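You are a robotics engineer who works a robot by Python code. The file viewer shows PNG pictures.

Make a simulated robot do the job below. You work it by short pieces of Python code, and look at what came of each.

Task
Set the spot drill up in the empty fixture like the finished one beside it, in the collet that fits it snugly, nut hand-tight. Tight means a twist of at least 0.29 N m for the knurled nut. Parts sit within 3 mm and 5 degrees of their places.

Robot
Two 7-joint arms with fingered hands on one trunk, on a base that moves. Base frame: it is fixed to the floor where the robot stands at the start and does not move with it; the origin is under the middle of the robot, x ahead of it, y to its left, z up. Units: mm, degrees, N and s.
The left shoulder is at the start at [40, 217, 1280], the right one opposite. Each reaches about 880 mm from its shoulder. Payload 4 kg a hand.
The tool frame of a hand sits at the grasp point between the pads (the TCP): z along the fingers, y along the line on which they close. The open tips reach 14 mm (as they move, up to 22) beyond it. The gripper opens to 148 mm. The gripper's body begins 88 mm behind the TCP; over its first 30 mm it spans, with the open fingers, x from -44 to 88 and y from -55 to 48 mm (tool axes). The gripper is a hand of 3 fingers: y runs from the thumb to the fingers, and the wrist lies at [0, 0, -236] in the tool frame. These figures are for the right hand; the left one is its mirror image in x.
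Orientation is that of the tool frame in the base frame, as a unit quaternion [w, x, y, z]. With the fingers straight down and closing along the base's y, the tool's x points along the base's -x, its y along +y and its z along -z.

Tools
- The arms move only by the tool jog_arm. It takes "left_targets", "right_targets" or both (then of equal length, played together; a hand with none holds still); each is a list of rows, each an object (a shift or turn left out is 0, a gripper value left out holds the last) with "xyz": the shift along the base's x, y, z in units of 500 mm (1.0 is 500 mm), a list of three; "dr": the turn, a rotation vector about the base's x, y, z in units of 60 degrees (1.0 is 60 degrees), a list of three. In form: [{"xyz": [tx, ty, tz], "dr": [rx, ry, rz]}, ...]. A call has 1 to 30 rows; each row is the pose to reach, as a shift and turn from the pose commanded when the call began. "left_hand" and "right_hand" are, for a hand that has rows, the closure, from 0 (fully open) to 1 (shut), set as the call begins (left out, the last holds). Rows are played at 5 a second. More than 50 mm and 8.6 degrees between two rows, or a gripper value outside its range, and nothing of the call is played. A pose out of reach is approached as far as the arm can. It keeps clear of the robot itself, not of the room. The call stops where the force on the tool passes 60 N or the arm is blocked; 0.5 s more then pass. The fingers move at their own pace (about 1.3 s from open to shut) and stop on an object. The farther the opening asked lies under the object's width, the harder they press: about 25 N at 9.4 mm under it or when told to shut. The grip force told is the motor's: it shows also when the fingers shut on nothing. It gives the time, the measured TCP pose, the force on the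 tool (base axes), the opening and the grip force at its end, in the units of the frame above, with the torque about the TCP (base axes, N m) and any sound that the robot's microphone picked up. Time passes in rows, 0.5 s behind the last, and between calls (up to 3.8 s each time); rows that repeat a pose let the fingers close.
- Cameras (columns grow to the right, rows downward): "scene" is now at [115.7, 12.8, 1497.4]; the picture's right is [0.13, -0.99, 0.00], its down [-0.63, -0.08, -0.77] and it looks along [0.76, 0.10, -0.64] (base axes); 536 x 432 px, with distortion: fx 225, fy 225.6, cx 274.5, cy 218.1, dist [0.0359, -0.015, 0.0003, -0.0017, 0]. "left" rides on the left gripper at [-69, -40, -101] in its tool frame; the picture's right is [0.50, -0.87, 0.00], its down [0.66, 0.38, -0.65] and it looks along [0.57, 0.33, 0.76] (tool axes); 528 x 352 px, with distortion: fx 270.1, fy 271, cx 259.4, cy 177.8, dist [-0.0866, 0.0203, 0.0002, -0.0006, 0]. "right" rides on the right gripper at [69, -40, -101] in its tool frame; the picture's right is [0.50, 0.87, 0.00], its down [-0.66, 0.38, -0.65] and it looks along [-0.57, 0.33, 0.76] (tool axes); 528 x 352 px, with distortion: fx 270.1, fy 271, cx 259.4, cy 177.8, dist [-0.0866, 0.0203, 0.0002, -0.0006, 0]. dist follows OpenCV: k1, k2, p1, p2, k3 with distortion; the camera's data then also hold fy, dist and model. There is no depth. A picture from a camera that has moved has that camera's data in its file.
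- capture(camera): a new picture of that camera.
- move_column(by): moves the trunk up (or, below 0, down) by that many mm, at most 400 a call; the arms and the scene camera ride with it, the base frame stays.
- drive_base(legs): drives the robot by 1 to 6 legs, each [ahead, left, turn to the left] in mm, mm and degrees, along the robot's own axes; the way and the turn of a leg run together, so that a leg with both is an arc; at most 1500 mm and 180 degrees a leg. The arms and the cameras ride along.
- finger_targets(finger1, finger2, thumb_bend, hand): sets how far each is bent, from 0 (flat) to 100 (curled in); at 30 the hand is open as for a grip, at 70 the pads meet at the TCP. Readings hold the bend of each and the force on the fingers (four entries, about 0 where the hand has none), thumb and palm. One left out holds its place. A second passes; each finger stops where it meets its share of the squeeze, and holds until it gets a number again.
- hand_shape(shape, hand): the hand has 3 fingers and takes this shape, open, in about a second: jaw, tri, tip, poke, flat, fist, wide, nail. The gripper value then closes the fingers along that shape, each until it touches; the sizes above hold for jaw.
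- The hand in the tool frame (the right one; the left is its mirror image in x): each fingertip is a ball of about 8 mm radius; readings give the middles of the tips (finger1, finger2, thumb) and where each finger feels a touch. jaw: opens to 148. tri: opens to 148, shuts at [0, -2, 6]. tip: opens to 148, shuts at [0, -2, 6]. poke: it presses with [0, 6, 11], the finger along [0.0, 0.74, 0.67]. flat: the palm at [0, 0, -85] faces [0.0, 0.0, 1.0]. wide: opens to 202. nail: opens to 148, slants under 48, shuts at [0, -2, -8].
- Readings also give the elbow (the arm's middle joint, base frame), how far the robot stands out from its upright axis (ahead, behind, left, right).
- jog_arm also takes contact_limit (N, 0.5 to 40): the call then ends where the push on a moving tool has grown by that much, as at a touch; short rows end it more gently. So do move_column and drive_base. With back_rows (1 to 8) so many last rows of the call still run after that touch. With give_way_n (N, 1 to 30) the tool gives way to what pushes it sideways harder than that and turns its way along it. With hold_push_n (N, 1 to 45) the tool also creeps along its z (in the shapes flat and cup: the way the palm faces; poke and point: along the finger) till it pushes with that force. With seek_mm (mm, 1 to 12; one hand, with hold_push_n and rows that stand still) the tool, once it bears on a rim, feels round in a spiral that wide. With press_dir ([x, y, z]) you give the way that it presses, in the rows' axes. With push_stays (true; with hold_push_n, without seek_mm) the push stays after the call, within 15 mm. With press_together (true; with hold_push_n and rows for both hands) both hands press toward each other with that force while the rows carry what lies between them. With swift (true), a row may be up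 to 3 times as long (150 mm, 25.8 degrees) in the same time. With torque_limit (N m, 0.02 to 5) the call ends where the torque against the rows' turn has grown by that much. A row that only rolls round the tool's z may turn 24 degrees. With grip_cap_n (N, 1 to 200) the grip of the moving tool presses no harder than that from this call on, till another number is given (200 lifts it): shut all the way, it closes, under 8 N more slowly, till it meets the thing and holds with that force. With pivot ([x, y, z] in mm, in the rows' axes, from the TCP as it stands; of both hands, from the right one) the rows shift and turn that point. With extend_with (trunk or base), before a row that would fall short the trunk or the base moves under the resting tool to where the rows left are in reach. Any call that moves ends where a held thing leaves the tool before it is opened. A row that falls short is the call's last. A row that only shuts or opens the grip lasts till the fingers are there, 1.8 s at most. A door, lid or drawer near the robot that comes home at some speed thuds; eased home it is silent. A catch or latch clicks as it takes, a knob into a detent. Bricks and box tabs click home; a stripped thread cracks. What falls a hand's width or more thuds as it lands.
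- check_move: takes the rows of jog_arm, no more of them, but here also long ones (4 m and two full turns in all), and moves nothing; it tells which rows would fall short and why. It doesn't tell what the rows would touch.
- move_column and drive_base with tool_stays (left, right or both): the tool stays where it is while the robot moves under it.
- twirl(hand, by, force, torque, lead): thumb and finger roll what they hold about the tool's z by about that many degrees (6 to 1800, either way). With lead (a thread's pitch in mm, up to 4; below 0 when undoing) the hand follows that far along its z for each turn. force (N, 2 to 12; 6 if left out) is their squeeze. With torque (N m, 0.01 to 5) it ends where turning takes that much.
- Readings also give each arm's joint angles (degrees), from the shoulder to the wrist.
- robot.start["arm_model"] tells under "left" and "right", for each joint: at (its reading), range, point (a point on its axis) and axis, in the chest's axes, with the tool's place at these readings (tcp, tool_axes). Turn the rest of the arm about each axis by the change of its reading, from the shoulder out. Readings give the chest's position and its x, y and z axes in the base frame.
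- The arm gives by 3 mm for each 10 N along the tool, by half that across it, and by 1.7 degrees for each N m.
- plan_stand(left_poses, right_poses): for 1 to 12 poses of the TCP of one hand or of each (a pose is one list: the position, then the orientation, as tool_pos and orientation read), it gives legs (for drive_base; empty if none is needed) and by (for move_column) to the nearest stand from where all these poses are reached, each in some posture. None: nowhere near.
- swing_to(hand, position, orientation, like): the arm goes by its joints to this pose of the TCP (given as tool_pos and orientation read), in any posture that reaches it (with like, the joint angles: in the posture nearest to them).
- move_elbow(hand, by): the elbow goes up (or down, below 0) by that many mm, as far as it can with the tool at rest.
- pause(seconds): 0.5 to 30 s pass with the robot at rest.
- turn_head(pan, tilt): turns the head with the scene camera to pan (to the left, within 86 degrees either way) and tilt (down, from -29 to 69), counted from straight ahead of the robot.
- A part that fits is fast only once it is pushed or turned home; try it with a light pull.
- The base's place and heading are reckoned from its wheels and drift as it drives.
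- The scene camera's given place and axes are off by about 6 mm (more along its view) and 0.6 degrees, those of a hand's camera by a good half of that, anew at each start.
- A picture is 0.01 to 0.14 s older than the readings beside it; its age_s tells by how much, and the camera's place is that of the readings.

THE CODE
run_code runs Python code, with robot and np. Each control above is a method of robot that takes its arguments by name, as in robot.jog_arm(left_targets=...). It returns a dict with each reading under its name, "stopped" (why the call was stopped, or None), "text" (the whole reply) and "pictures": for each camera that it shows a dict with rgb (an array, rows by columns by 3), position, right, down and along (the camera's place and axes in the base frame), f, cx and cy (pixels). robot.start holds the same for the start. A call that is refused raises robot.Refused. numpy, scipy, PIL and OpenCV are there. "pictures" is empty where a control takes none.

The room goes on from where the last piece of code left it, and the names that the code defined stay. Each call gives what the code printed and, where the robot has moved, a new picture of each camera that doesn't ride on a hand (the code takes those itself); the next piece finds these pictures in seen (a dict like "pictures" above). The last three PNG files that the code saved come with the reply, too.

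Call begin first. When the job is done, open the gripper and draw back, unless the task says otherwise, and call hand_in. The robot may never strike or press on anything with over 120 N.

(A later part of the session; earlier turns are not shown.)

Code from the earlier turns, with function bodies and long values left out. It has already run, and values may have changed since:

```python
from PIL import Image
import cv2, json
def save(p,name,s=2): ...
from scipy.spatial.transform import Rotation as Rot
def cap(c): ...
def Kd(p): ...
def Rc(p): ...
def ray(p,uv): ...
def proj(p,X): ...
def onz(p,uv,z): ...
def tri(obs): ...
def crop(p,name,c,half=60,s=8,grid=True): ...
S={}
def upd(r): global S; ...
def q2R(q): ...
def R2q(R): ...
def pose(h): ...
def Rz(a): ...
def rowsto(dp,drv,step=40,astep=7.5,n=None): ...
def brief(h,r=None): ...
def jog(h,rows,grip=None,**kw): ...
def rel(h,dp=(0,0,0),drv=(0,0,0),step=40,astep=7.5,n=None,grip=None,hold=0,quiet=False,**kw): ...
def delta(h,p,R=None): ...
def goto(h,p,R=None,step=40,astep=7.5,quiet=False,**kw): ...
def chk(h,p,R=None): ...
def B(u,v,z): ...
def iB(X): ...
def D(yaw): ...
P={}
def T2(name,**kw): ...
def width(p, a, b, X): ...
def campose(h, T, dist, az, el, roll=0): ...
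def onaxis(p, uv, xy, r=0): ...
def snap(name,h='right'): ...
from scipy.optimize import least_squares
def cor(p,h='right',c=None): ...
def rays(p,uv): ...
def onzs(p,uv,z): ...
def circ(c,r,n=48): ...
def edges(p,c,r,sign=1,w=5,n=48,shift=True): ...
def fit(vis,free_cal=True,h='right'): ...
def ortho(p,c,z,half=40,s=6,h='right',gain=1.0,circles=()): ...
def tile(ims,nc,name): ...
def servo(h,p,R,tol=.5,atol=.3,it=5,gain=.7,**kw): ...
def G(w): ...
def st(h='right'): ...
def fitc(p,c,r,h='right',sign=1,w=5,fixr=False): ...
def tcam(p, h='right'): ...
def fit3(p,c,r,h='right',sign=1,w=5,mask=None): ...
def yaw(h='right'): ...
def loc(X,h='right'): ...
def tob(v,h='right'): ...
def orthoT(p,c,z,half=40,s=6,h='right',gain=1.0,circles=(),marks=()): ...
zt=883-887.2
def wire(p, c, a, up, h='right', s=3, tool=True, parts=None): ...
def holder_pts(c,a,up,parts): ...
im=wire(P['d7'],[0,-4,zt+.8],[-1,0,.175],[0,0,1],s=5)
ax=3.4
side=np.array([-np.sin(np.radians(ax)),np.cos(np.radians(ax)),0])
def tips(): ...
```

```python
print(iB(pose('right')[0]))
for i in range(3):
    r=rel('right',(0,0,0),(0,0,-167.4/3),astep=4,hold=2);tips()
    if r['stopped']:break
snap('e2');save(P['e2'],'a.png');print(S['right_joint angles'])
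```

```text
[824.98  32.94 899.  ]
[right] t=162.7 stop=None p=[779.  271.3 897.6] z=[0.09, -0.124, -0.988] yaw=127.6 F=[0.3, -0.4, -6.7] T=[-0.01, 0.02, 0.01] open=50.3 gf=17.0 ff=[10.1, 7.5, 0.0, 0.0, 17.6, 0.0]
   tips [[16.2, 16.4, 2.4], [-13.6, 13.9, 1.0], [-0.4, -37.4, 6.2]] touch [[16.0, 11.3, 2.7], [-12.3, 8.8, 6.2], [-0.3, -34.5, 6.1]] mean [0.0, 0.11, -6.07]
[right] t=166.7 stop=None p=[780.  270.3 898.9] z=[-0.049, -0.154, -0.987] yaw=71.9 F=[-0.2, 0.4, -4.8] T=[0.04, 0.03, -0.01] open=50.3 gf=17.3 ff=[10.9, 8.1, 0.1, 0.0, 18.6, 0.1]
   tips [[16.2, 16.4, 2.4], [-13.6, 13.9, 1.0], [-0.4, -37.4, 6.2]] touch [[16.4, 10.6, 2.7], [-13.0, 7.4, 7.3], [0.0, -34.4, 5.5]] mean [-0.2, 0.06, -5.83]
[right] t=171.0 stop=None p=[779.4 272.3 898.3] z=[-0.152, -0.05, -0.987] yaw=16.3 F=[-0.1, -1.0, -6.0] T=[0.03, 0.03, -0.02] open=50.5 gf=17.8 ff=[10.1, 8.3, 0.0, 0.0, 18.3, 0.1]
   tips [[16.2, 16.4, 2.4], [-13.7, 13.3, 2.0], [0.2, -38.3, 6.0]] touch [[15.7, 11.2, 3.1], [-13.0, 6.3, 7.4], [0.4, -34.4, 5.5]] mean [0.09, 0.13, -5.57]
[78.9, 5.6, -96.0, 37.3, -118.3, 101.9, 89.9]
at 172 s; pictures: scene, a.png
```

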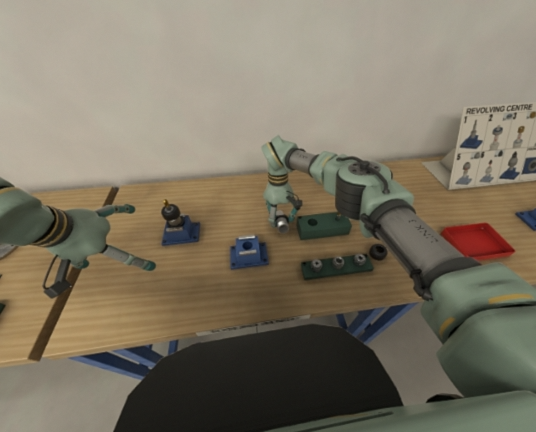

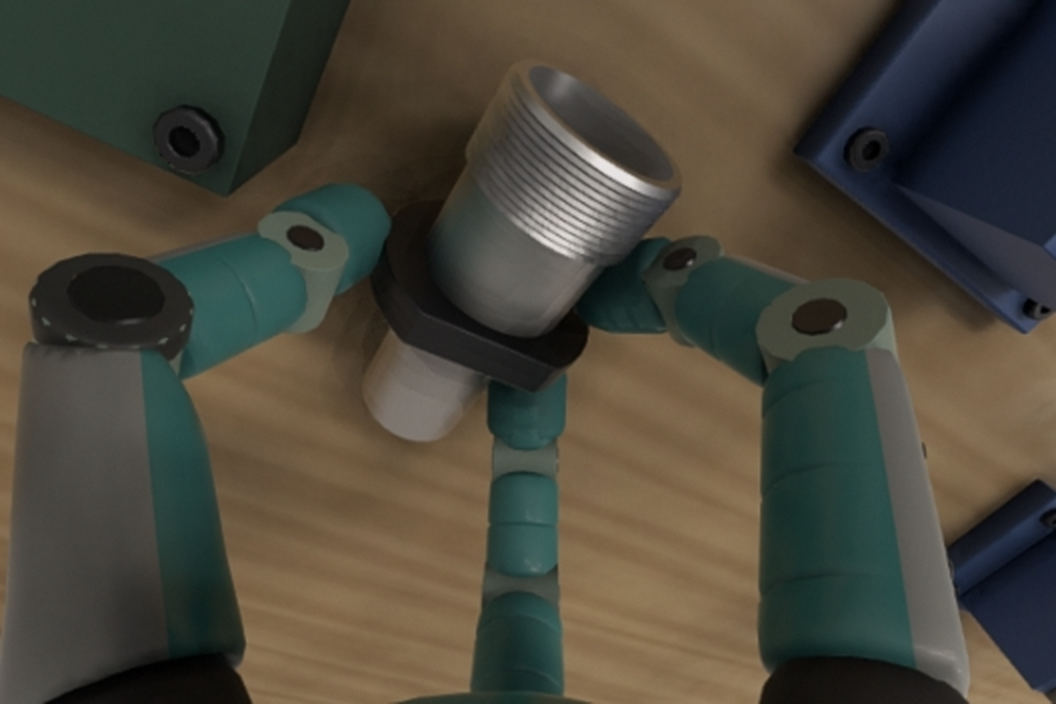

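```python
p0=pose('right')[0];tp=B(765,48.5,p0[2])
r=rel('right',tp-p0,step=6,hold=2,contact_limit=8);tips()
r=rel('right',(0,0,-14),step=1.5,contact_limit=3.5,hold=0);tips()
r=rel('right',n=1,hold=3);tips()
snap('e3');save(P['e3'],'a.png')
```

```text
[right] t=175.2 stop=None p=[716.7 269.4 897.9] z=[-0.152, -0.05, -0.987] yaw=16.3 F=[-0.8, 0.1, -5.9] T=[0.05, 0.01, -0.02] open=50.3 gf=16.7 ff=[10.2, 8.7, 0.0, 0.1, 18.7, 0.1]
   tips [[16.2, 16.4, 2.4], [-13.7, 13.3, 2.0], [0.2, -38.3, 6.0]] touch [[15.4, 10.5, 2.9], [-12.9, 6.8, 7.1], [-0.1, -33.7, 6.3]] mean [-0.11, 0.14, -6.0]
[right] t=177.4 stop=stopped in row 9 (right hand): the force on the tool changed by as much as was asked; the commanded pose now lies on the row's line, as far along as the tool got p=[718.5 269.4 889.5] z=[-0.15, -0.048, -0.987] yaw=16.3 F=[0.0, -0.8, -5.1] T=[0.05, -0.04, 0.0] open=50.2 gf=16.6 ff=[8.7, 6.9, 0.1, 0.0, 15.1, 0.0]
   tips [[15.7, 17.4, 2.2], [-13.5, 14.6, 1.4], [-0.1, -37.5, 6.0]] touch [[15.5, 12.7, 2.5], [-11.7, 8.2, 5.0], [0.0, -33.7, 5.7]] mean [-0.11, 0.14, -6.0]
[right] t=178.3 stop=None p=[718.  269.4 889.6] z=[-0.15, -0.048, -0.987] yaw=16.3 F=[0.2, 0.1, -5.4] T=[0.04, -0.04, 0.04] open=49.9 gf=17.1 ff=[8.6, 6.7, 0.0, 0.0, 15.1, 0.0]
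   tips [[15.7, 17.4, 2.2], [-13.5, 14.6, 1.4], [-0.1, -37.5, 6.0]] touch [[16.2, 11.7, 3.0], [-12.5, 7.7, 4.7], [0.2, -32.9, 5.7]] mean [0.43, -0.08, -5.28]
at 179 s; pictures: scene, a.png
```

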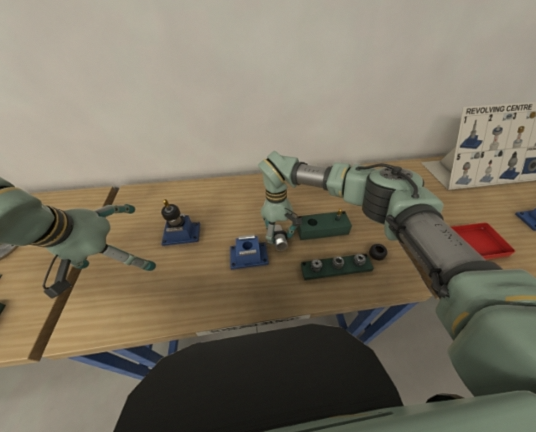

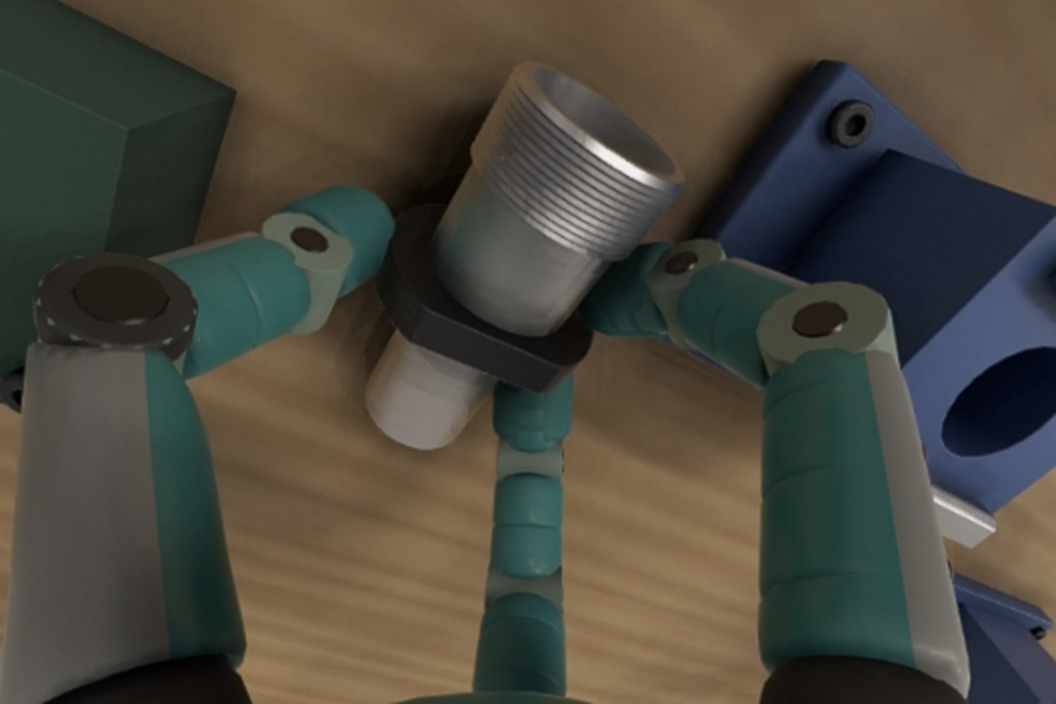

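```python
r=rel('right',(0,0,-1.5),hold=2);tips()
r=rel('right',n=1,hold=3,grip=G(80));tips()
snap('e4')
r=rel('right',(0,0,90),step=10,hold=1)
snap('e5')
tile([P['e4']['rgb'],P['e5']['rgb']],2,'a.png')
def tilted(az,beta):
    # fingers point along azimuth az, beta below level; thumb on top
    a,b=np.radians(az),np.radians(beta)
    z=np.array([np.cos(a)*np.cos(b),np.sin(a)*np.cos(b),-np.sin(b)])
    y=-np.array([np.cos(a)*np.sin(b),np.sin(a)*np.sin(b),np.cos(b)])
    return Rot.from_matrix(np.array([np.cross(y,z),y,z]).T)
for beta,pp in [(30,B(722,41,893)),(60,B(760,41,940)),(90,B(790,41,950)),(105,B(790,41,950))]:
    print(beta);chk('right',pp,tilted(17,beta))
```

```text
[right] t=179.5 stop=None p=[717.7 268.3 889.5] z=[-0.146, -0.049, -0.988] yaw=16.3 F=[1.1, -0.6, -3.5] T=[0.07, -0.06, -0.03] open=49.9 gf=16.5 ff=[8.4, 6.6, 0.1, 0.0, 15.3, 0.0]
   tips [[15.7, 17.4, 2.2], [-13.5, 14.6, 1.4], [-0.1, -37.5, 6.0]] touch [[16.0, 12.3, 2.5], [-12.1, 8.4, 5.4], [0.1, -32.1, 5.3]] mean [0.41, 0.17, -3.1]
[right] t=181.1 stop=None p=[716.8 269.7 888.2] z=[-0.148, -0.049, -0.988] yaw=16.3 F=[0.4, 0.0, 0.0] T=[0.0, -0.03, 0.03] open=80.4 gf=0.0 ff=[0.0, 0.1, 0.0, 0.1, 0.0, 0.0]
   tips [[42.2, 23.9, 6.1], [-42.2, 24.2, 5.8], [-0.3, -47.9, 6.1]] touch [[16.0, 12.3, 2.5], [-12.1, 8.4, 5.4], [0.1, -32.1, 5.3]] mean [0.57, -0.42, -0.56]
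[right] t=183.9 stop=None p=[716.6 269.4 979.2] z=[-0.148, -0.049, -0.988] yaw=16.3 F=[-0.2, 0.4, 0.0] T=[0.0, 0.02, 0.0] open=80.4 gf=0.1 ff=[0.0, 0.0, 0.0, 0.0, 0.0, 0.0]
30
right hand would fall short: row 8, 9, 10 (row 8: joint 3, 5 at its end (1 is at the shoulder); short by 6.0 mm and 6.0 degrees; another posture of the arm reaches the last pose; with extend_with the robot looks for a place from which the rows are in reach)
right fingertips at the last pose, as now bent (base frame): [[684.0, 208.0, 868.0], [660.0, 288.0, 868.0], [707.0, 258.0, 930.0]]
60
every row is in reach
right fingertips at the last pose, as now bent (base frame): [[710.0, 215.0, 922.0], [686.0, 296.0, 922.0], [758.0, 274.0, 958.0]]
90
every row is in reach
right fingertips at the last pose, as now bent (base frame): [[733.0, 222.0, 943.0], [709.0, 303.0, 943.0], [790.0, 284.0, 943.0]]
105
every row is in reach
right fingertips at the last pose, as now bent (base frame): [[732.0, 222.0, 950.0], [708.0, 303.0, 949.0], [787.0, 283.0, 931.0]]
at 184 s; pictures: scene, a.png
```

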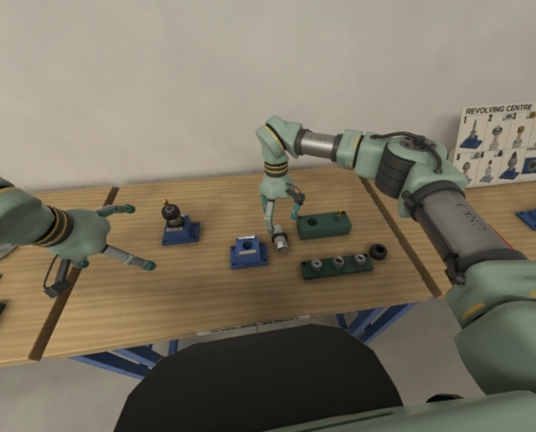

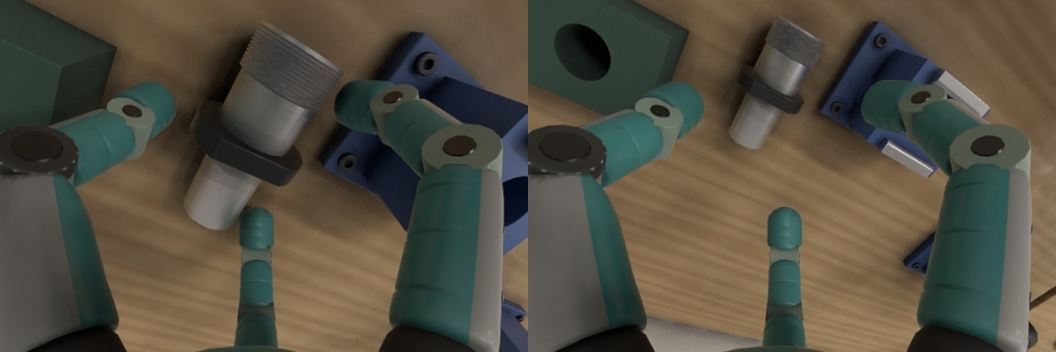

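```python
AM=robot.start['arm_model']
def fk(h,q,pts=False):
    m=AM[h];R=np.eye(3);t=np.zeros(3);ps=[]
    for i in range(7):
        a=np.array(m['axis'][i]);a=a/np.linalg.norm(a);p=np.array(m['point'][i])
        ps.append(R@p+t)
        Ri=Rot.from_rotvec(a*np.radians(q[i]-m['at'][i])).as_matrix()
        t=R@(p-Ri@p)+t;R=R@Ri
    C=np.array(S['chest axes']).T;c=np.array(S['chest position'])
    p=C@(R@np.array(m['tcp'])+t)+c;M=C@R@np.array(m['tool_axes']).T
    if pts: return p,Rot.from_matrix(M),[C@x+c for x in ps]
    return p,Rot.from_matrix(M)
p,R=fk('right',S['right_joint angles']);print(p,pose('right')[0],np.degrees((R*pose('right')[1].inv()).magnitude()))
def ik(h,p,R,q0,w=0.01):
    rg=np.array(AM[h]['range'])
    def f(q):
        pp,RR=fk(h,q);return np.r_[pp-p,np.degrees((RR*R.inv()).as_rotvec())*3,w*(q-q0)]
    s=least_squares(f,np.clip(q0,rg[:,0]+3,rg[:,1]-3),bounds=(rg[:,0]+2,rg[:,1]-2),max_nfev=60)
    return s.x,float(np.linalg.norm(s.fun[:6]))
rng=np.random.default_rng(0);rg=np.array(AM['right']['range'])
sols=[]
for i in range(40):
    q0=rg[:,0]+(rg[:,1]-rg[:,0])*(0.15+.7*rng.random(7))
    q,e=ik('right',B(722,41,893),tilted(17,32),q0)
    if e<1:
        el=fk('right',q,True)[2][3]
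        if el[2]>1000: sols.append((q,el))
for q,el in sorted(sols,key=lambda s:(np.sign(s[0][5]),s[1][2])): print(q.round(0),iB(el).round(0))
im=wire(P['e4'],[0,-6.5,-5],[-1,0.03,0],[0,0,1],s=4)
Image.fromarray(im[0:1000,600:1600]).save('a.png')
```

```text
[713.65 267.2  981.54] [716.7 269.4 979.3] 0.15580993756592687
[ 35.  29. -75. 118. 133. 102.  46.] [ 448. -228. 1003.]
[ 44.  30. -87. 118. 135. 105.  54.] [ 480. -235. 1035.]
[ 52.  30. -97. 118. 136. 107.  61.] [ 507. -234. 1064.]
at 184 s; pictures: a.png
```

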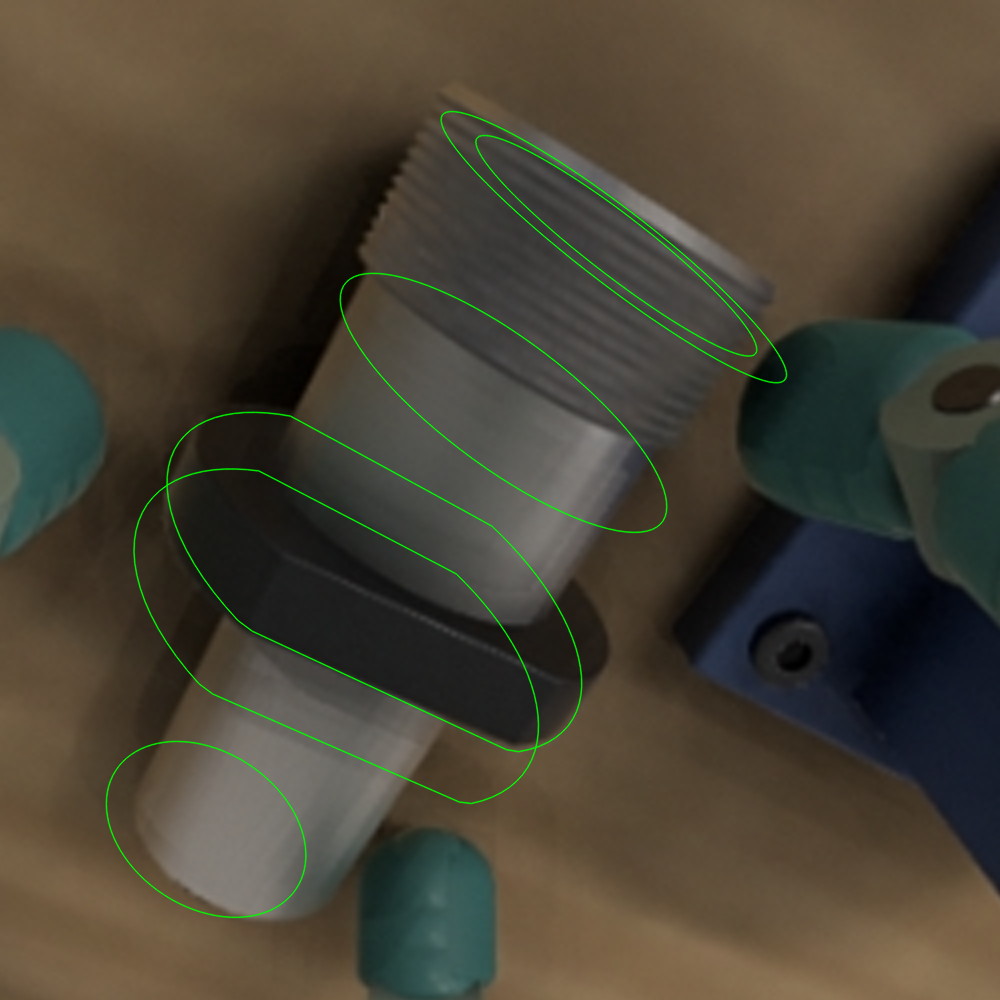

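```python
import time
t0=time.time()
path=[(30,B(722,41,890)),(45,B(730,41,915)),(60,B(745,41,932)),(75,B(762,41,944)),(90,B(780,41,950)),(105,B(790,41,950))]
for sgn in (1,-1):
  for beta,pp in path:
    out=[]
    for q13 in [(50,30,-95),(70,30,-110),(90,30,-100),(100,20,-100),(110,20,-120)]:
      best=None
      for j5 in (-120,0,120):
        for j7 in (-90,90):
          q0=np.array([*q13,115,j5,sgn*90,j7],float)
          q,e=ik('right',pp,tilted(17,beta),q0,w=np.array([.3,.1,.1,0,0,0,0])+1e-4)
          if e<1.5 and np.sign(q[5])==sgn: best=q;break
        if best is not None:break
      if best is not None: out.append((best.round(0).astype(int).tolist(),int(fk('right',best,True)[2][3][2])))
    print(sgn,beta,out)
    if time.time()-t0>100: break
```

```text
1 30 [([50, 30, -96, 118, 133, 107, 61], 1055), ([68, 25, -120, 118, 138, 112, 80], 1129), ([81, 14, -139, 118, 146, 112, 100], 1193), ([85, 10, -145, 118, 150, 111, 108], 1213), ([85, 10, -145, 118, 150, 111, 108], 1214)]
1 45 [([52, 30, -82, 120, 156, 110, 47], 1070), ([65, 30, -98, 120, 162, 106, 63], 1126)]
1 60 [([46, 22, -57, 112, 162, 125, 16], 1041), ([81, 28, -105, 112, -162, 90, 67], 1212), ([88, 26, -114, 112, -158, 83, 76], 1245), ([96, 22, -125, 112, -153, 73, 88], 1290), ([105, 13, -140, 112, -148, 59, 105], 1344)]
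1 75 [([66, 24, -73, 97, -162, 113, 28], 1139), ([74, 26, -85, 97, -150, 102, 39], 1180), ([89, 24, -107, 97, -132, 82, 54], 1254), ([97, 21, -119, 97, -123, 70, 62], 1297), ([106, 14, -135, 97, -109, 52, 70], 1351)]
1 90 [([67, 16, -64, 76, -162, 127, 5], 1142), ([76, 19, -81, 76, -139, 110, 19], 1190), ([89, 18, -105, 76, -114, 89, 30], 1255), ([96, 16, -118, 76, -99, 78, 33], 1293), ([104, 9, -137, 76, -77, 62, 32], 1339)]
1 105 [([72, 6, -63, 46, -162, 135, -16], 1172), ([79, 8, -84, 45, -134, 121, -5], 1204), ([87, 7, -107, 45, -105, 106, 2], 1242), ([91, 5, -121, 45, -88, 98, 2], 1263), ([97, 1, -141, 46, -64, 89, 0], 1290)]
-1 30 [([50, 30, -96, 118, 21, -107, -51], 1055), ([68, 25, -120, 118, 31, -112, -27], 1129), ([81, 14, -139, 118, 40, -112, -7], 1193), ([85, 10, -145, 118, 42, -111, 0], 1214), ([85, 10, -145, 118, 42, -111, 0], 1214)]
-1 45 [([52, 30, -82, 120, 47, -110, -62], 1070), ([71, 29, -105, 120, 49, -103, -46], 1153), ([86, 22, -125, 120, 50, -94, -32], 1227), ([93, 16, -136, 120, 49, -88, -22], 1271), ([99, 10, -145, 120, 47, -83, -14], 1302)]
-1 60 [([54, 26, -69, 112, 71, -117, -71], 1081), ([72, 29, -93, 112, 72, -99, -63], 1169), ([88, 26, -114, 112, 70, -83, -56], 1245), ([96, 22, -125, 112, 68, -73, -52], 1290), ([105, 13, -140, 112, 63, -59, -44], 1344)]
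-1 75 [([57, 21, -59, 97, 92, -127, -76], 1093), ([74, 26, -85, 97, 93, -102, -78], 1180), ([89, 24, -107, 97, 95, -82, -79], 1254), ([97, 21, -119, 97, 96, -70, -80], 1297), ([106, 14, -135, 97, 98, -52, -82], 1351)]
-1 90 [([62, 13, -53, 76, 107, -139, -81], 1115), ([76, 19, -81, 76, 112, -110, -90], 1190), ([89, 18, -105, 76, 119, -89, -97], 1255), ([96, 16, -118, 76, 125, -78, -103], 1293), ([104, 9, -137, 76, 137, -62, -114], 1339)]
-1 105 [([69, 4, -53, 46, 115, -144, -91], 1157), ([79, 8, -84, 45, 129, -121, -102], 1204), ([87, 7, -107, 45, 143, -106, -111], 1242), ([91, 5, -121, 45, 152, -98, -117], 1263), ([95, 3, -134, 46, 162, -92, -123], 1281)]
at 184 s; pictures: none, as the robot has not moved
```

```python
r=goto('right',B(700,41,1130),D(17),hold=0)
r=upd(robot.swing_to(hand='right',position=list(B(680,41,1100)),orientation=R2q(tilted(17,50)),like=[95,25,-110,125,55,-95,-50]))
brief('right');print(S['right_joint angles'],iB(S['right_elbow']))
chk('right',B(690,41,920),tilted(17,30))
```

```text
[right] t=186.1 stop=None p=[ 657.8  245.5 1128.8] z=[-0.007, 0.003, -1.0] yaw=16.7 F=[0.4, 0.3, 0.1] T=[-0.02, -0.01, -0.01] open=80.4 gf=0.0 ff=[0.0, 0.0, 0.0, 0.0, 0.0, 0.0]
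[right] t=192.2 stop=None p=[ 639.3  238.8 1100.5] z=[0.614, 0.188, -0.767] yaw=107.4 F=[0.5, 1.0, 1.6] T=[0.0, 0.0, 0.04] open=80.3 gf=0.1 ff=[0.0, 0.0, 0.1, 0.0, 0.0, 0.0]
[117.3, 24.0, -118.7, 138.4, 83.3, -92.3, -32.0] [ 560.17 -201.48 1418.  ]
every row is in reach
right fingertips at the last pose, as now bent (base frame): [[653.0, 198.0, 896.0], [628.0, 278.0, 896.0], [675.0, 248.0, 958.0]]
at 192 s; pictures: scene
```

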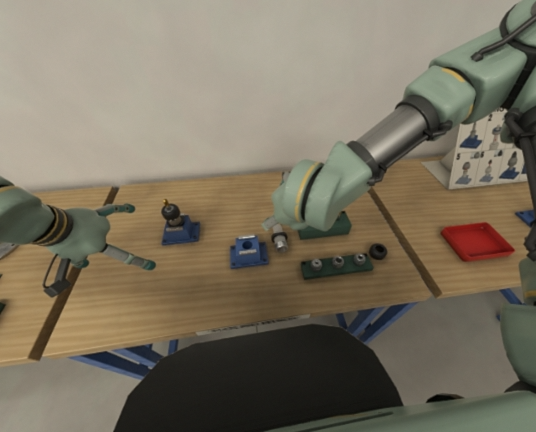

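```python
p,R=campose('left',B(740,41,910),430,-45,25);print(iB(p));c=chk('left',p,R)
if 'every row' in c['text']: goto('left',p,R,hold=1)
r=goto('right',B(672,41,945),tilted(17,32),step=15,astep=4,hold=2)
print(S['right_joint angles'])
snap('n0');snap('l3','left')
tile([cv2.resize(P[k]['rgb'],None,fx=1.8,fy=1.8,interpolation=cv2.INTER_CUBIC) for k in ['n0','l3']],1,'a.png')
```

```text
[ 610.53  284.14 1032.5 ]
every row is in reach
left fingertips at the last pose, as now bent (base frame): [[426.0, 424.0, 1011.0], [556.0, 395.0, 1062.0], [527.0, 525.0, 1011.0]]
[left] t=195.1 stop=None p=[ 501.   448.5 1034. ] z=[0.291, -0.292, -0.911] yaw=162.9 F=[0.1, 0.5, -0.1] T=[0.0, -0.03, 0.03] open=147.8 gf=0.0 ff=[0.0, 0.1, 0.0, 0.0, 0.0, 0.0]
[right] t=197.8 stop=None p=[629.2 235.8 945.9] z=[0.81, 0.245, -0.532] yaw=106.1 F=[-0.2, -0.2, 0.2] T=[-0.01, 0.03, -0.03] open=80.3 gf=0.1 ff=[0.0, 0.1, 0.0, 0.0, 0.0, 0.0]
[78.0, 21.0, -126.9, 134.3, 53.3, -133.5, -5.5]
at 199 s; pictures: scene, a.png
```

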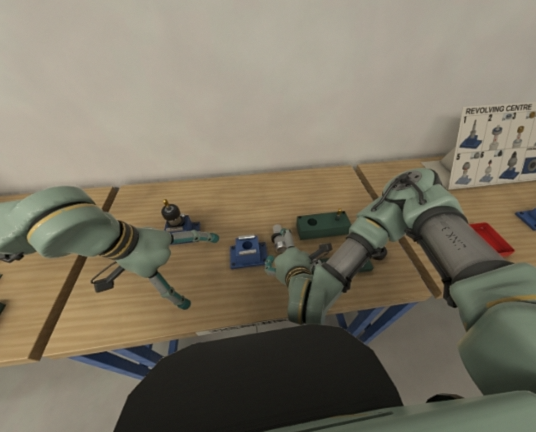

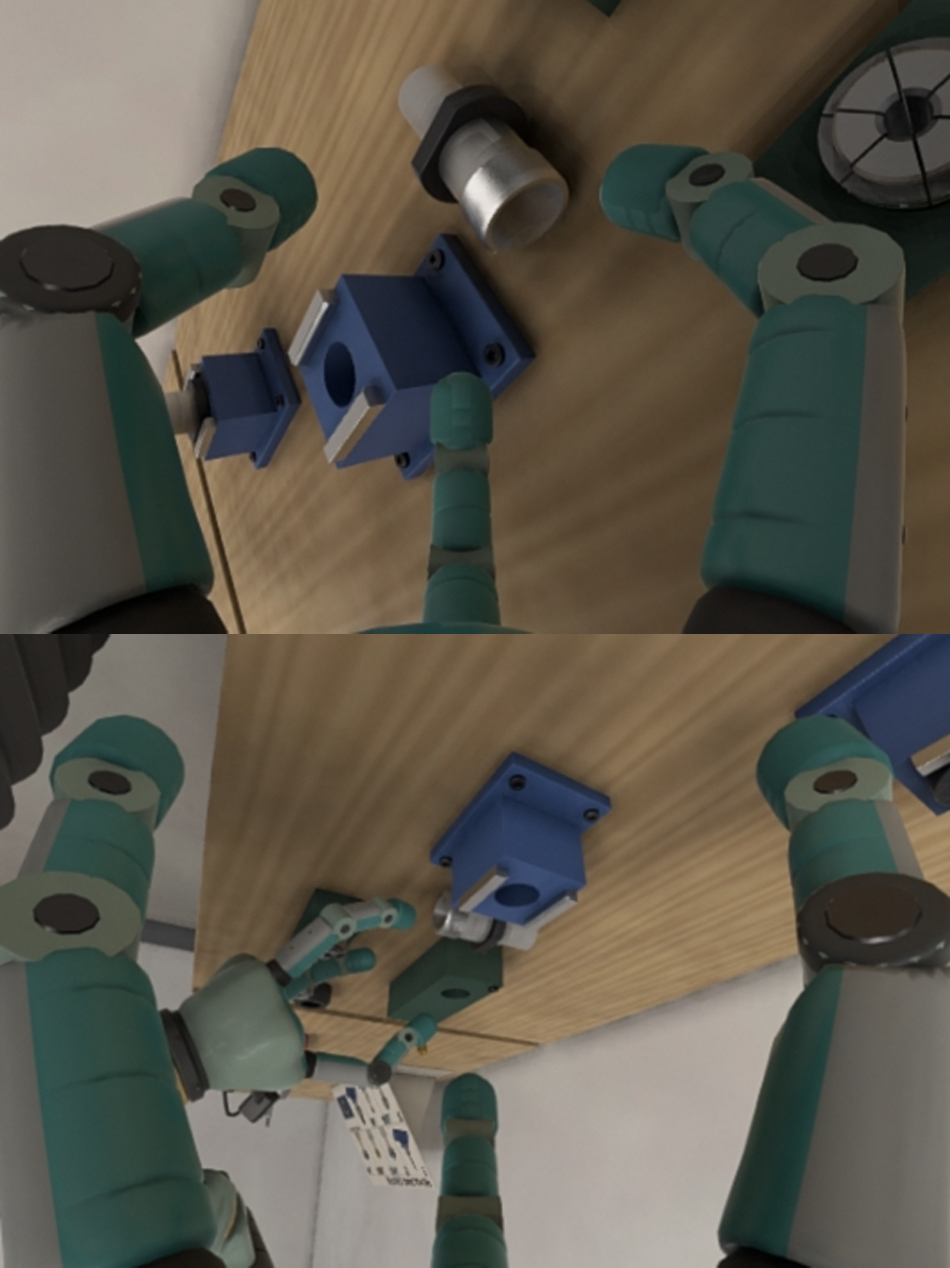

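```python
def avec(az,el): a,e=np.radians(az),np.radians(el);return np.array([np.cos(a)*np.cos(e),np.sin(a)*np.cos(e),np.sin(e)])
def wcrop(k,c,a,up=(0,0,1),h='right',half=75,s=4,tool=False):
    q=tcam(P[k],h) if tool else cor(P[k],h)
    uv=proj(q,c)[0];im=wire(P[k],c,a,up,h,s,tool)
    x=int(np.clip(uv[0]-half,0,528-2*half));y=int(np.clip(uv[1]-half,0,352-2*half))
    return im[y*s:(y+2*half)*s,x*s:(x+2*half)*s]
HC=B(766,41,882.5);HA=avec(195,-2)
tile([wcrop(k,HC,HA,half=hh,s=ss) for k,hh,ss in [('e4',120,3),('e5',60,6),('n0',60,6)]],2,'a.png')
```

```text
at 199 s; pictures: a.png
```

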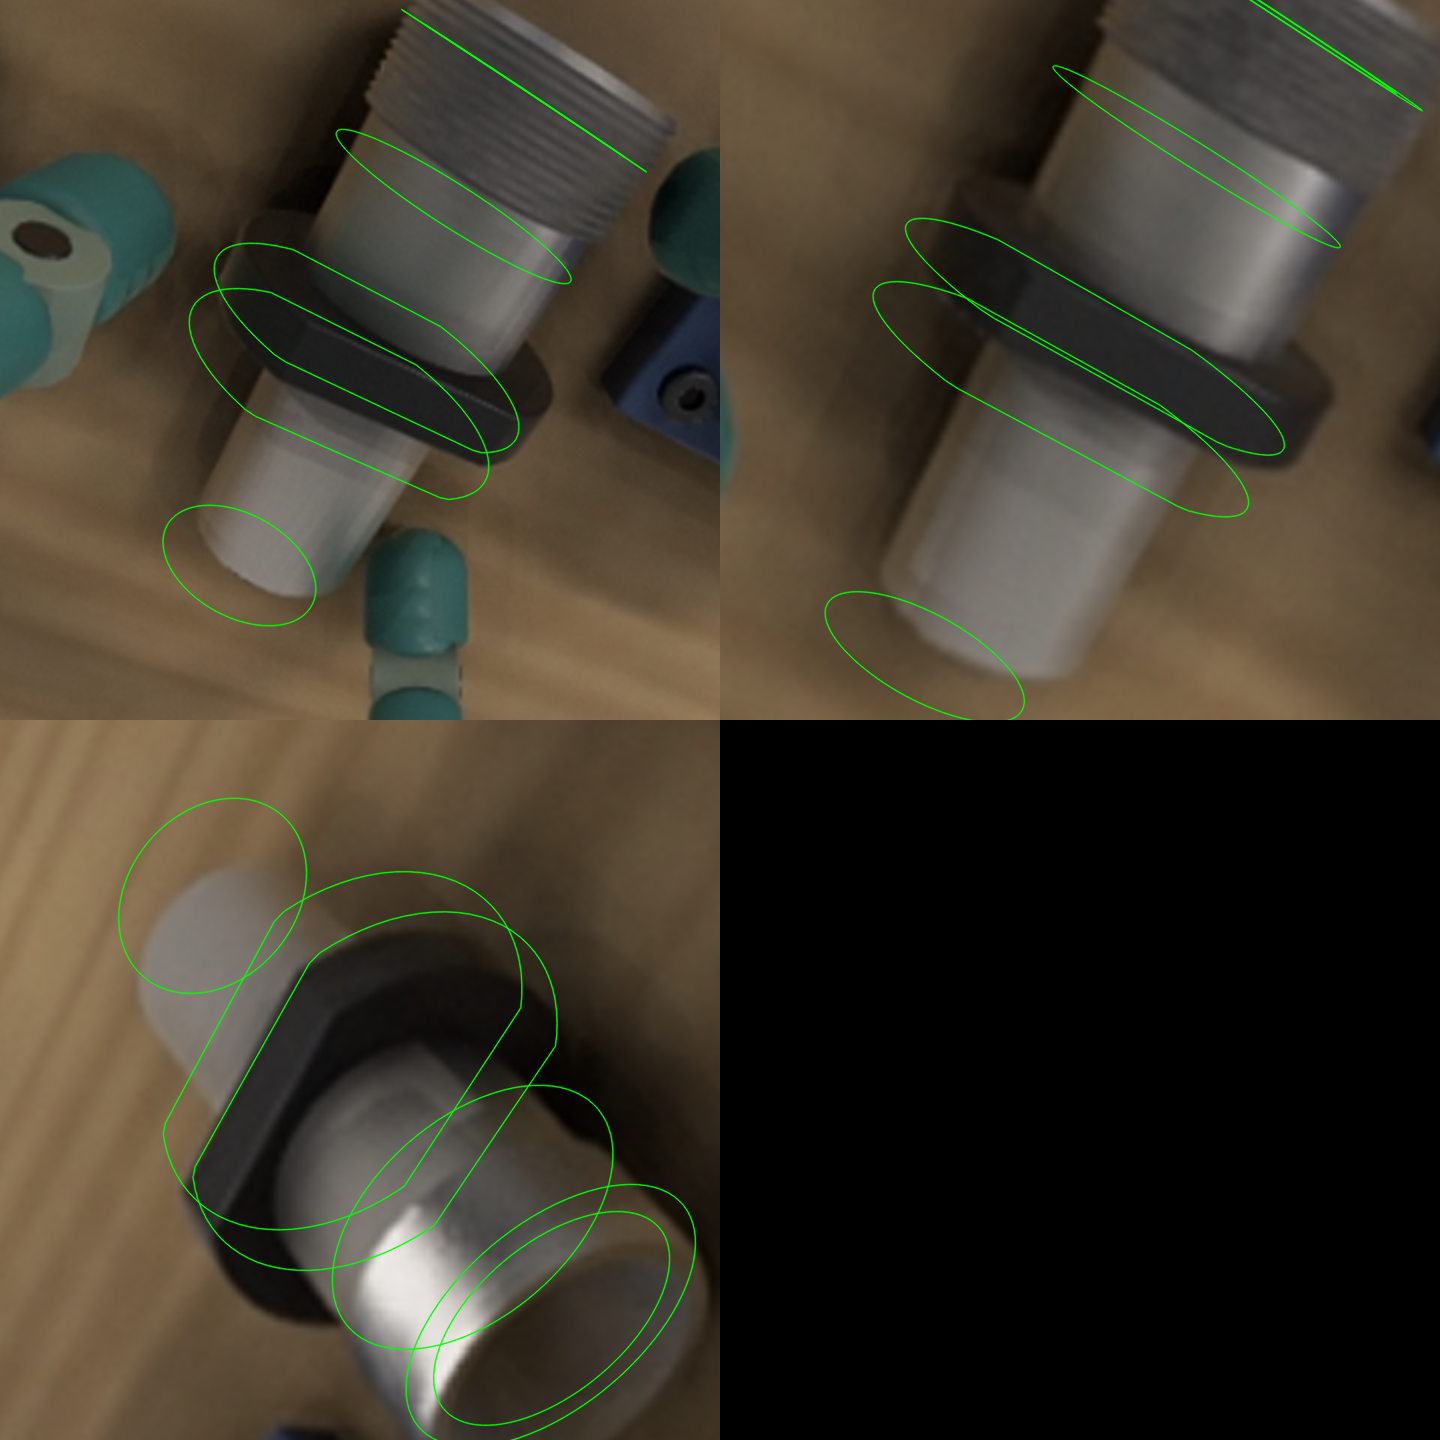

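```python
HC=B(758.5,44,883.5);HA=avec(194.5,0)
tile([wcrop(k,HC,HA,half=hh,s=ss) for k,hh,ss in [('e4',120,3),('n0',72,5)]],2,'a.png')
```

```text
at 199 s; pictures: a.png
```

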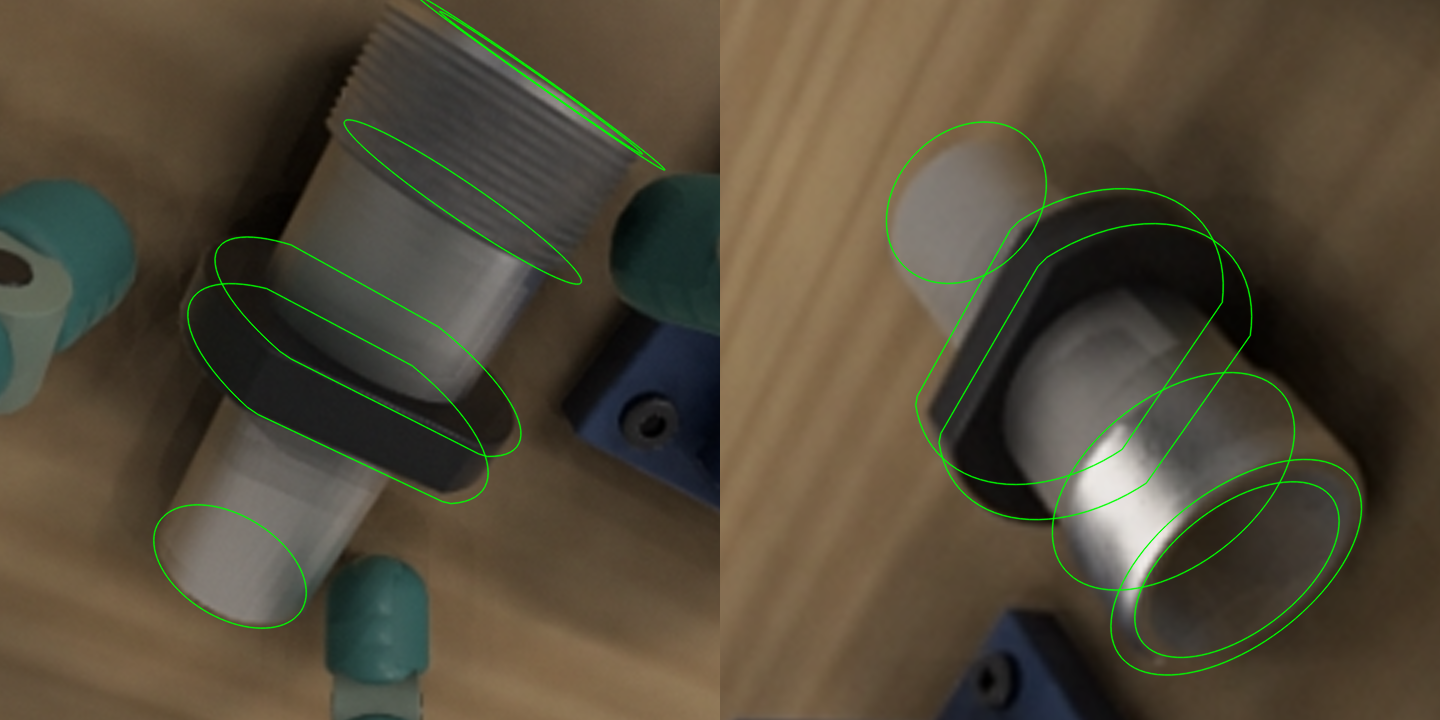

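```python
HC=B(758.5,43,882.5);HA=avec(194,0)
Rg=tilted(14,35);zg=Rg.as_matrix()[:,2]
TG=HC+30*HA+[0,0,3.5]-6*zg
print(TG,iB(TG))
r=goto('right',TG-45*zg+[0,0,8],Rg,step=10,astep=3,hold=1,grip=G(60),contact_limit=5)
r=goto('right',TG-22*zg+[0,0,3],Rg,step=5,hold=2,contact_limit=4)
snap('n1');snap('l4','left')
def wtips(im,k,tp,R,r,s,h='right'):
    q=cor(P[k],h)
    for a in (30,150,270):
        X=tp+R.apply([r*np.cos(np.radians(a)),r*np.sin(np.radians(a)),6]);uv=proj(q,X)[0];d=(X-q['position'])@q['along']
        cv2.circle(im,tuple(int(x) for x in (uv+.5)*s),int(8*270/d*s),(255,0,0),1)
    return im
im=wtips(wire(P['n1'],HC,HA,[0,0,1],s=3,tool=False),'n1',TG,Rg,29,3)
Image.fromarray(im[0:900,300:1300]).save('a.png');save(P['l4'],'b.png')
```

```text
[678.91 254.44 889.44] [723.63  44.83 889.44]
[right] t=200.5 stop=None p=[644.2 244.5 921.4] z=[0.795, 0.201, -0.573] yaw=104.2 F=[-0.5, 0.5, -0.2] T=[-0.03, -0.02, 0.0] open=59.8 gf=0.0 ff=[0.0, 0.0, 0.0, 0.1, 0.0, 0.0]
[right] t=202.1 stop=None p=[660.5 251.1 904.8] z=[0.795, 0.201, -0.573] yaw=104.2 F=[0.2, -0.4, 0.0] T=[-0.04, 0.02, 0.0] open=59.8 gf=0.1 ff=[0.0, 0.1, 0.0, 0.0, 0.0, 0.0]
at 203 s; pictures: scene, a.png, b.png
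```

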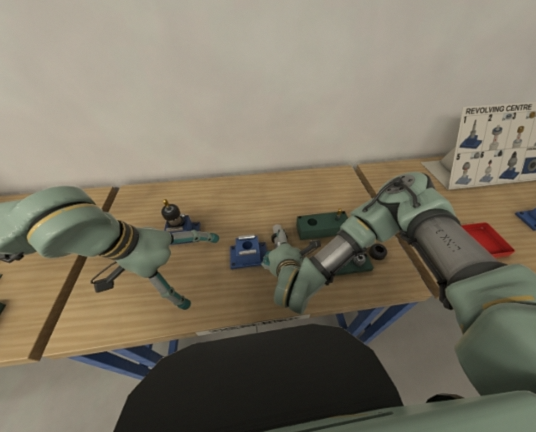

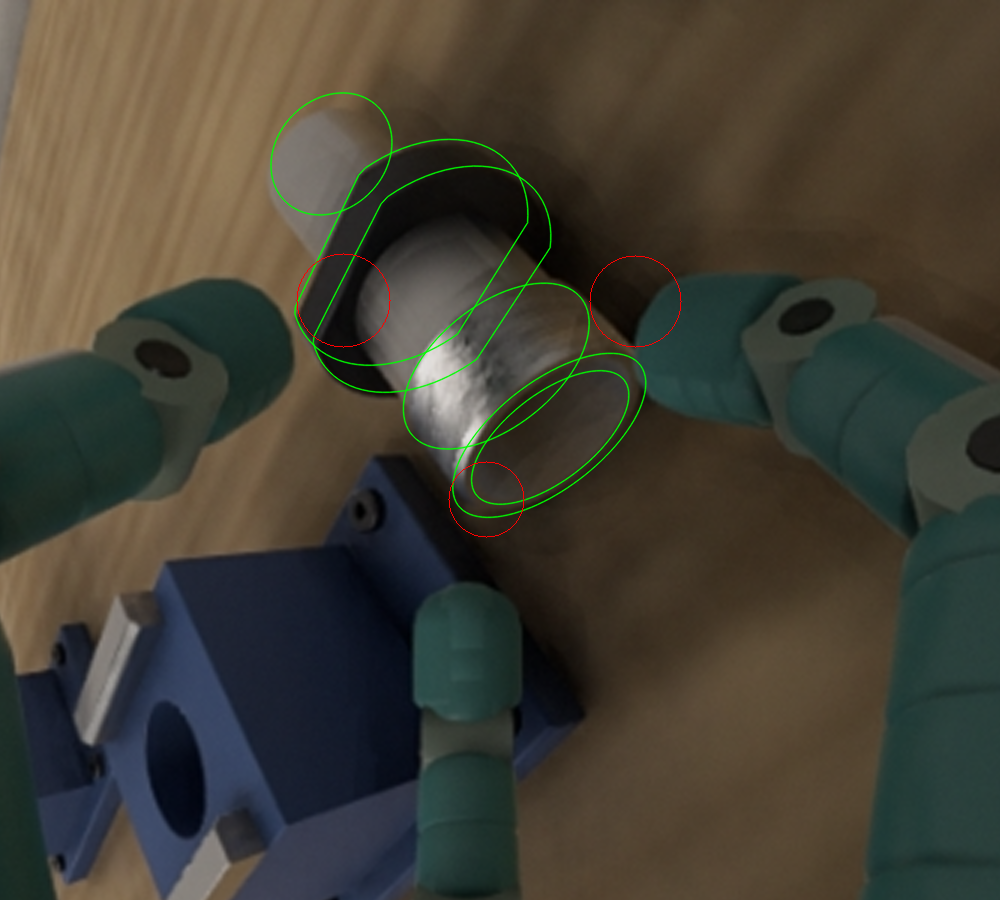

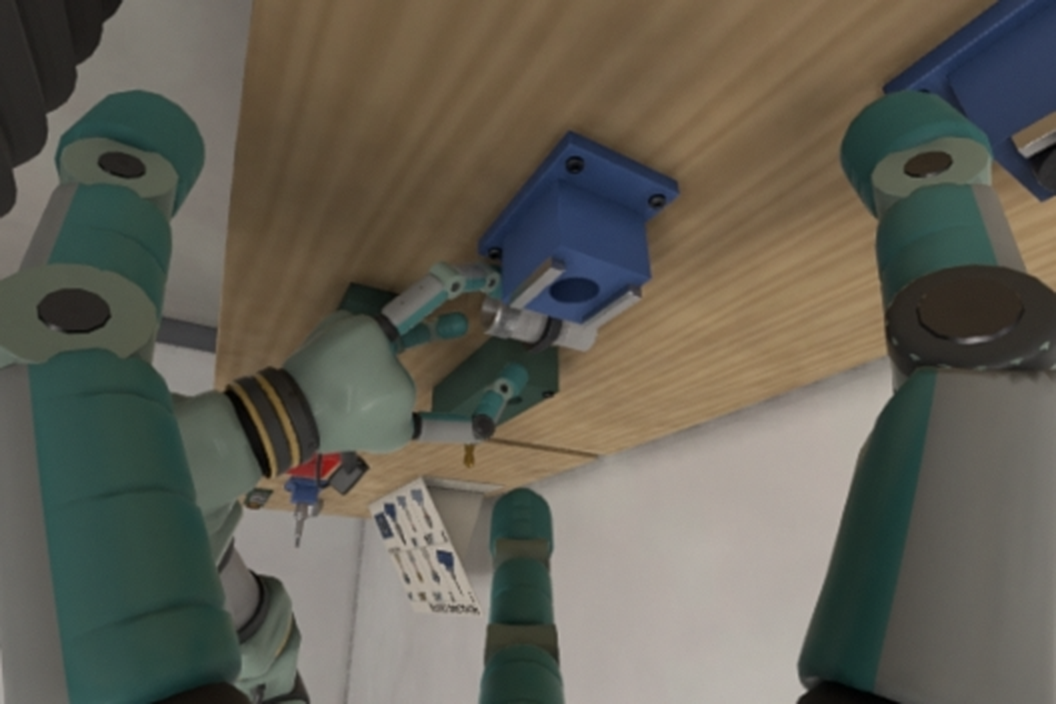

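```python
r=rel('right',22*zg+[0,0,-3],step=2,hold=2,contact_limit=2.5);tips()
snap('n2');snap('l5','left')
im=wire(P['n2'],HC,HA,[0,0,1],s=3,tool=False)
Image.fromarray(im[0:900,300:1300]).save('a.png');crop(P['l5'],'b.png',(250,170),(90,70),6)
```

```text
[right] t=205.9 stop=stopped in row 11 (right hand): the force on the tool changed by as much as was asked; the commanded pose now lies on the row's line, as far along as the tool got p=[674.  254.1 896. ] z=[0.795, 0.201, -0.572] yaw=104.1 F=[0.1, 0.2, 1.7] T=[0.06, 0.04, -0.02] open=59.8 gf=0.1 ff=[0.0, 1.4, 0.0, 0.1, 0.0, 0.1]
   tips [[33.5, 18.8, 5.7], [-32.3, 18.0, 5.9], [0.3, -38.4, 5.7]] touch [None, [-45.1, 31.6, -6.7], None] mean [0.0, -0.13, -0.03]
at 207 s; pictures: scene, a.png, b.png
```

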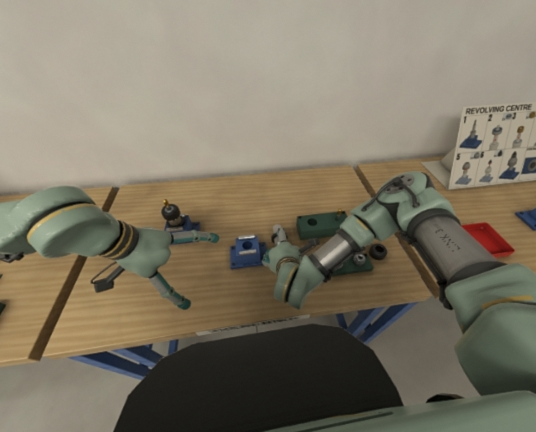

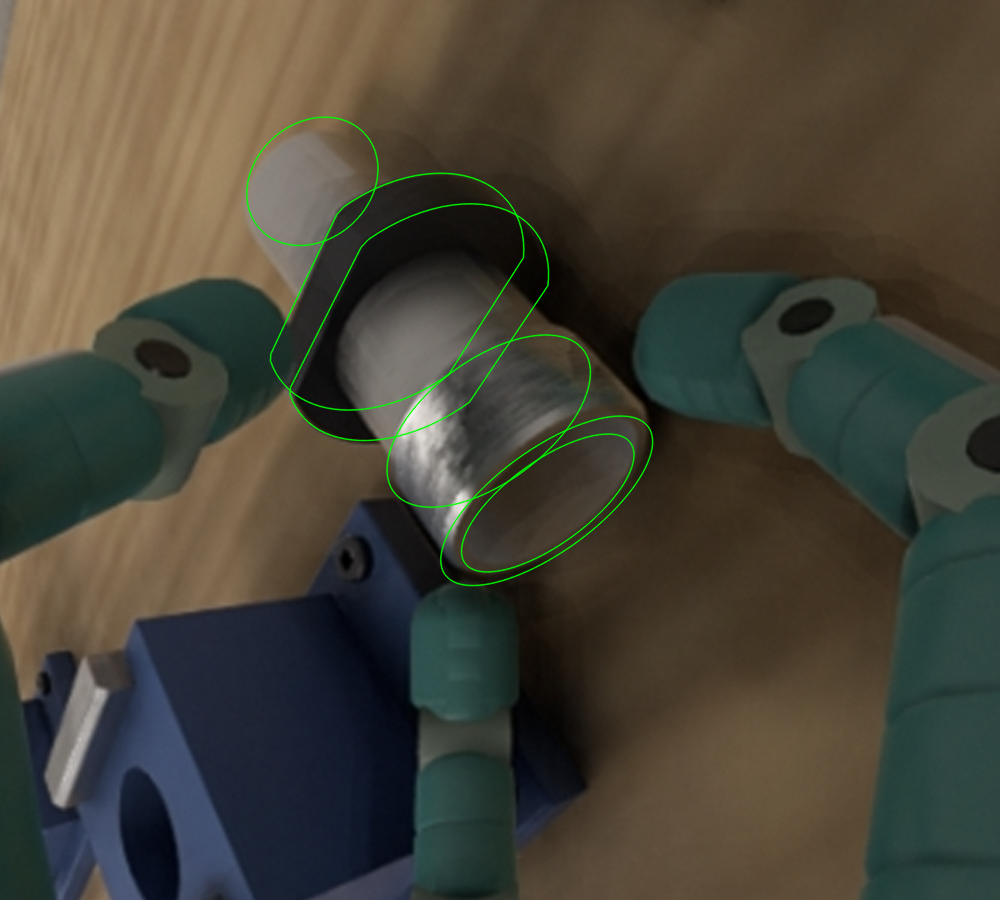

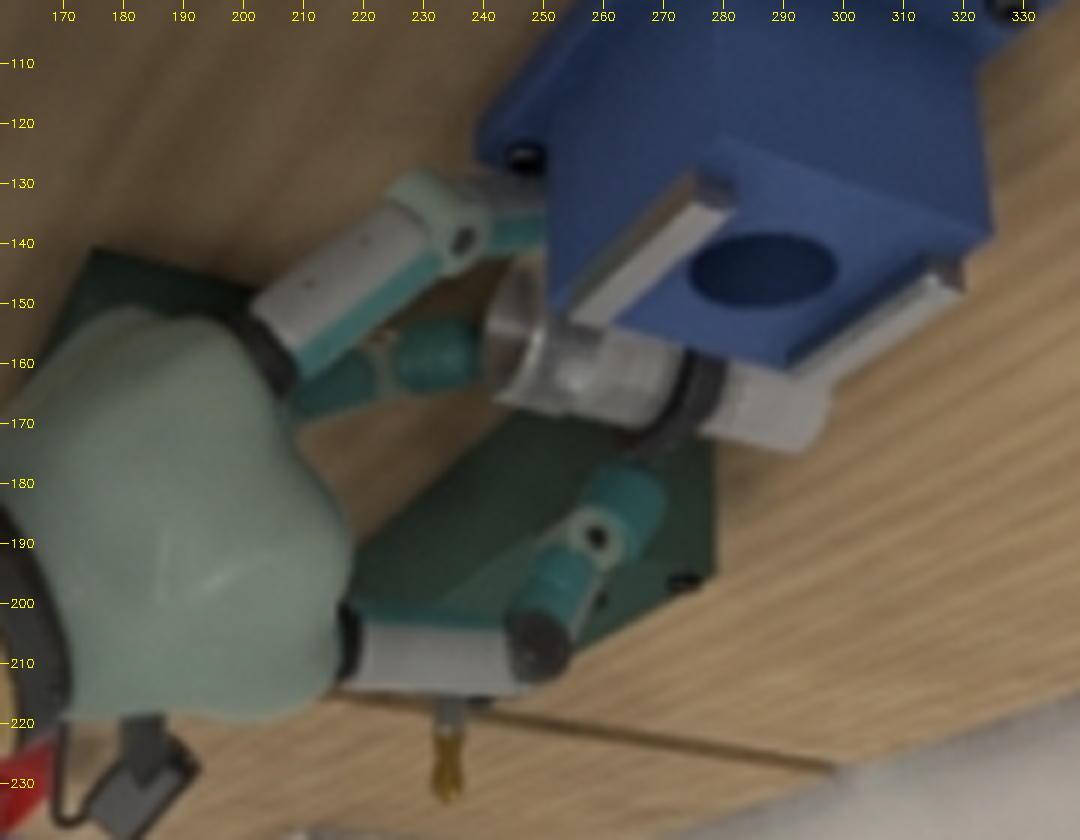

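```python
r=rel('right',(0,0,1),hold=3,grip=G(51));tips()
r=rel('right',-6*HA+tob([0,0,0]),step=2,hold=1,contact_limit=2.5);tips()
r=rel('right',(0,0,-6),step=1,hold=1,contact_limit=2.5);tips()
snap('n3')
im=wire(P['n3'],HC,HA,[0,0,1],s=3,tool=False)
Image.fromarray(im[0:900,300:1300]).save('a.png');print(TG)
```

```text
[right] t=208.4 stop=None p=[673.3 253.2 897.8] z=[0.795, 0.201, -0.573] yaw=104.2 F=[-0.3, 0.4, -0.5] T=[0.0, 0.01, 0.0] open=51.9 gf=0.1 ff=[0.1, 0.0, 0.0, 0.0, 0.0, 0.0]
   tips [[29.0, 16.9, 6.0], [-29.0, 16.9, 6.0], [-0.5, -34.0, 6.4]] touch [None, [-45.1, 32.8, -4.3], None] mean [-0.01, -0.16, 0.06]
[right] t=209.5 stop=None p=[679.2 253.8 894.7] z=[0.795, 0.201, -0.573] yaw=104.2 F=[-0.4, -0.2, -0.4] T=[-0.01, 0.01, -0.05] open=51.9 gf=0.0 ff=[0.1, 0.0, 0.0, 0.0, 0.0, 0.1]
   tips [[29.0, 16.9, 6.0], [-29.0, 16.9, 6.0], [-0.5, -34.0, 6.4]] touch [None, [-45.1, 32.8, -4.3], None] mean [-0.01, -0.16, 0.06]
[right] t=211.0 stop=stopped in row 5 (right hand): the force on the tool changed by as much as was asked; the commanded pose now lies on the row's line, as far along as the tool got p=[679.8 253.5 895.6] z=[0.793, 0.204, -0.574] yaw=104.4 F=[0.3, -0.5, 1.0] T=[0.04, 0.04, -0.01] open=51.0 gf=0.0 ff=[0.0, 0.9, 0.0, 0.0, 0.0, 0.0]
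   tips [[29.0, 16.9, 6.0], [-28.6, 15.7, 6.0], [-0.5, -34.0, 6.4]] touch [None, [-43.5, 30.9, -5.4], None] mean [-0.01, -0.16, 0.06]
[678.91 254.44 889.44]
at 212 s; pictures: scene, a.png
```

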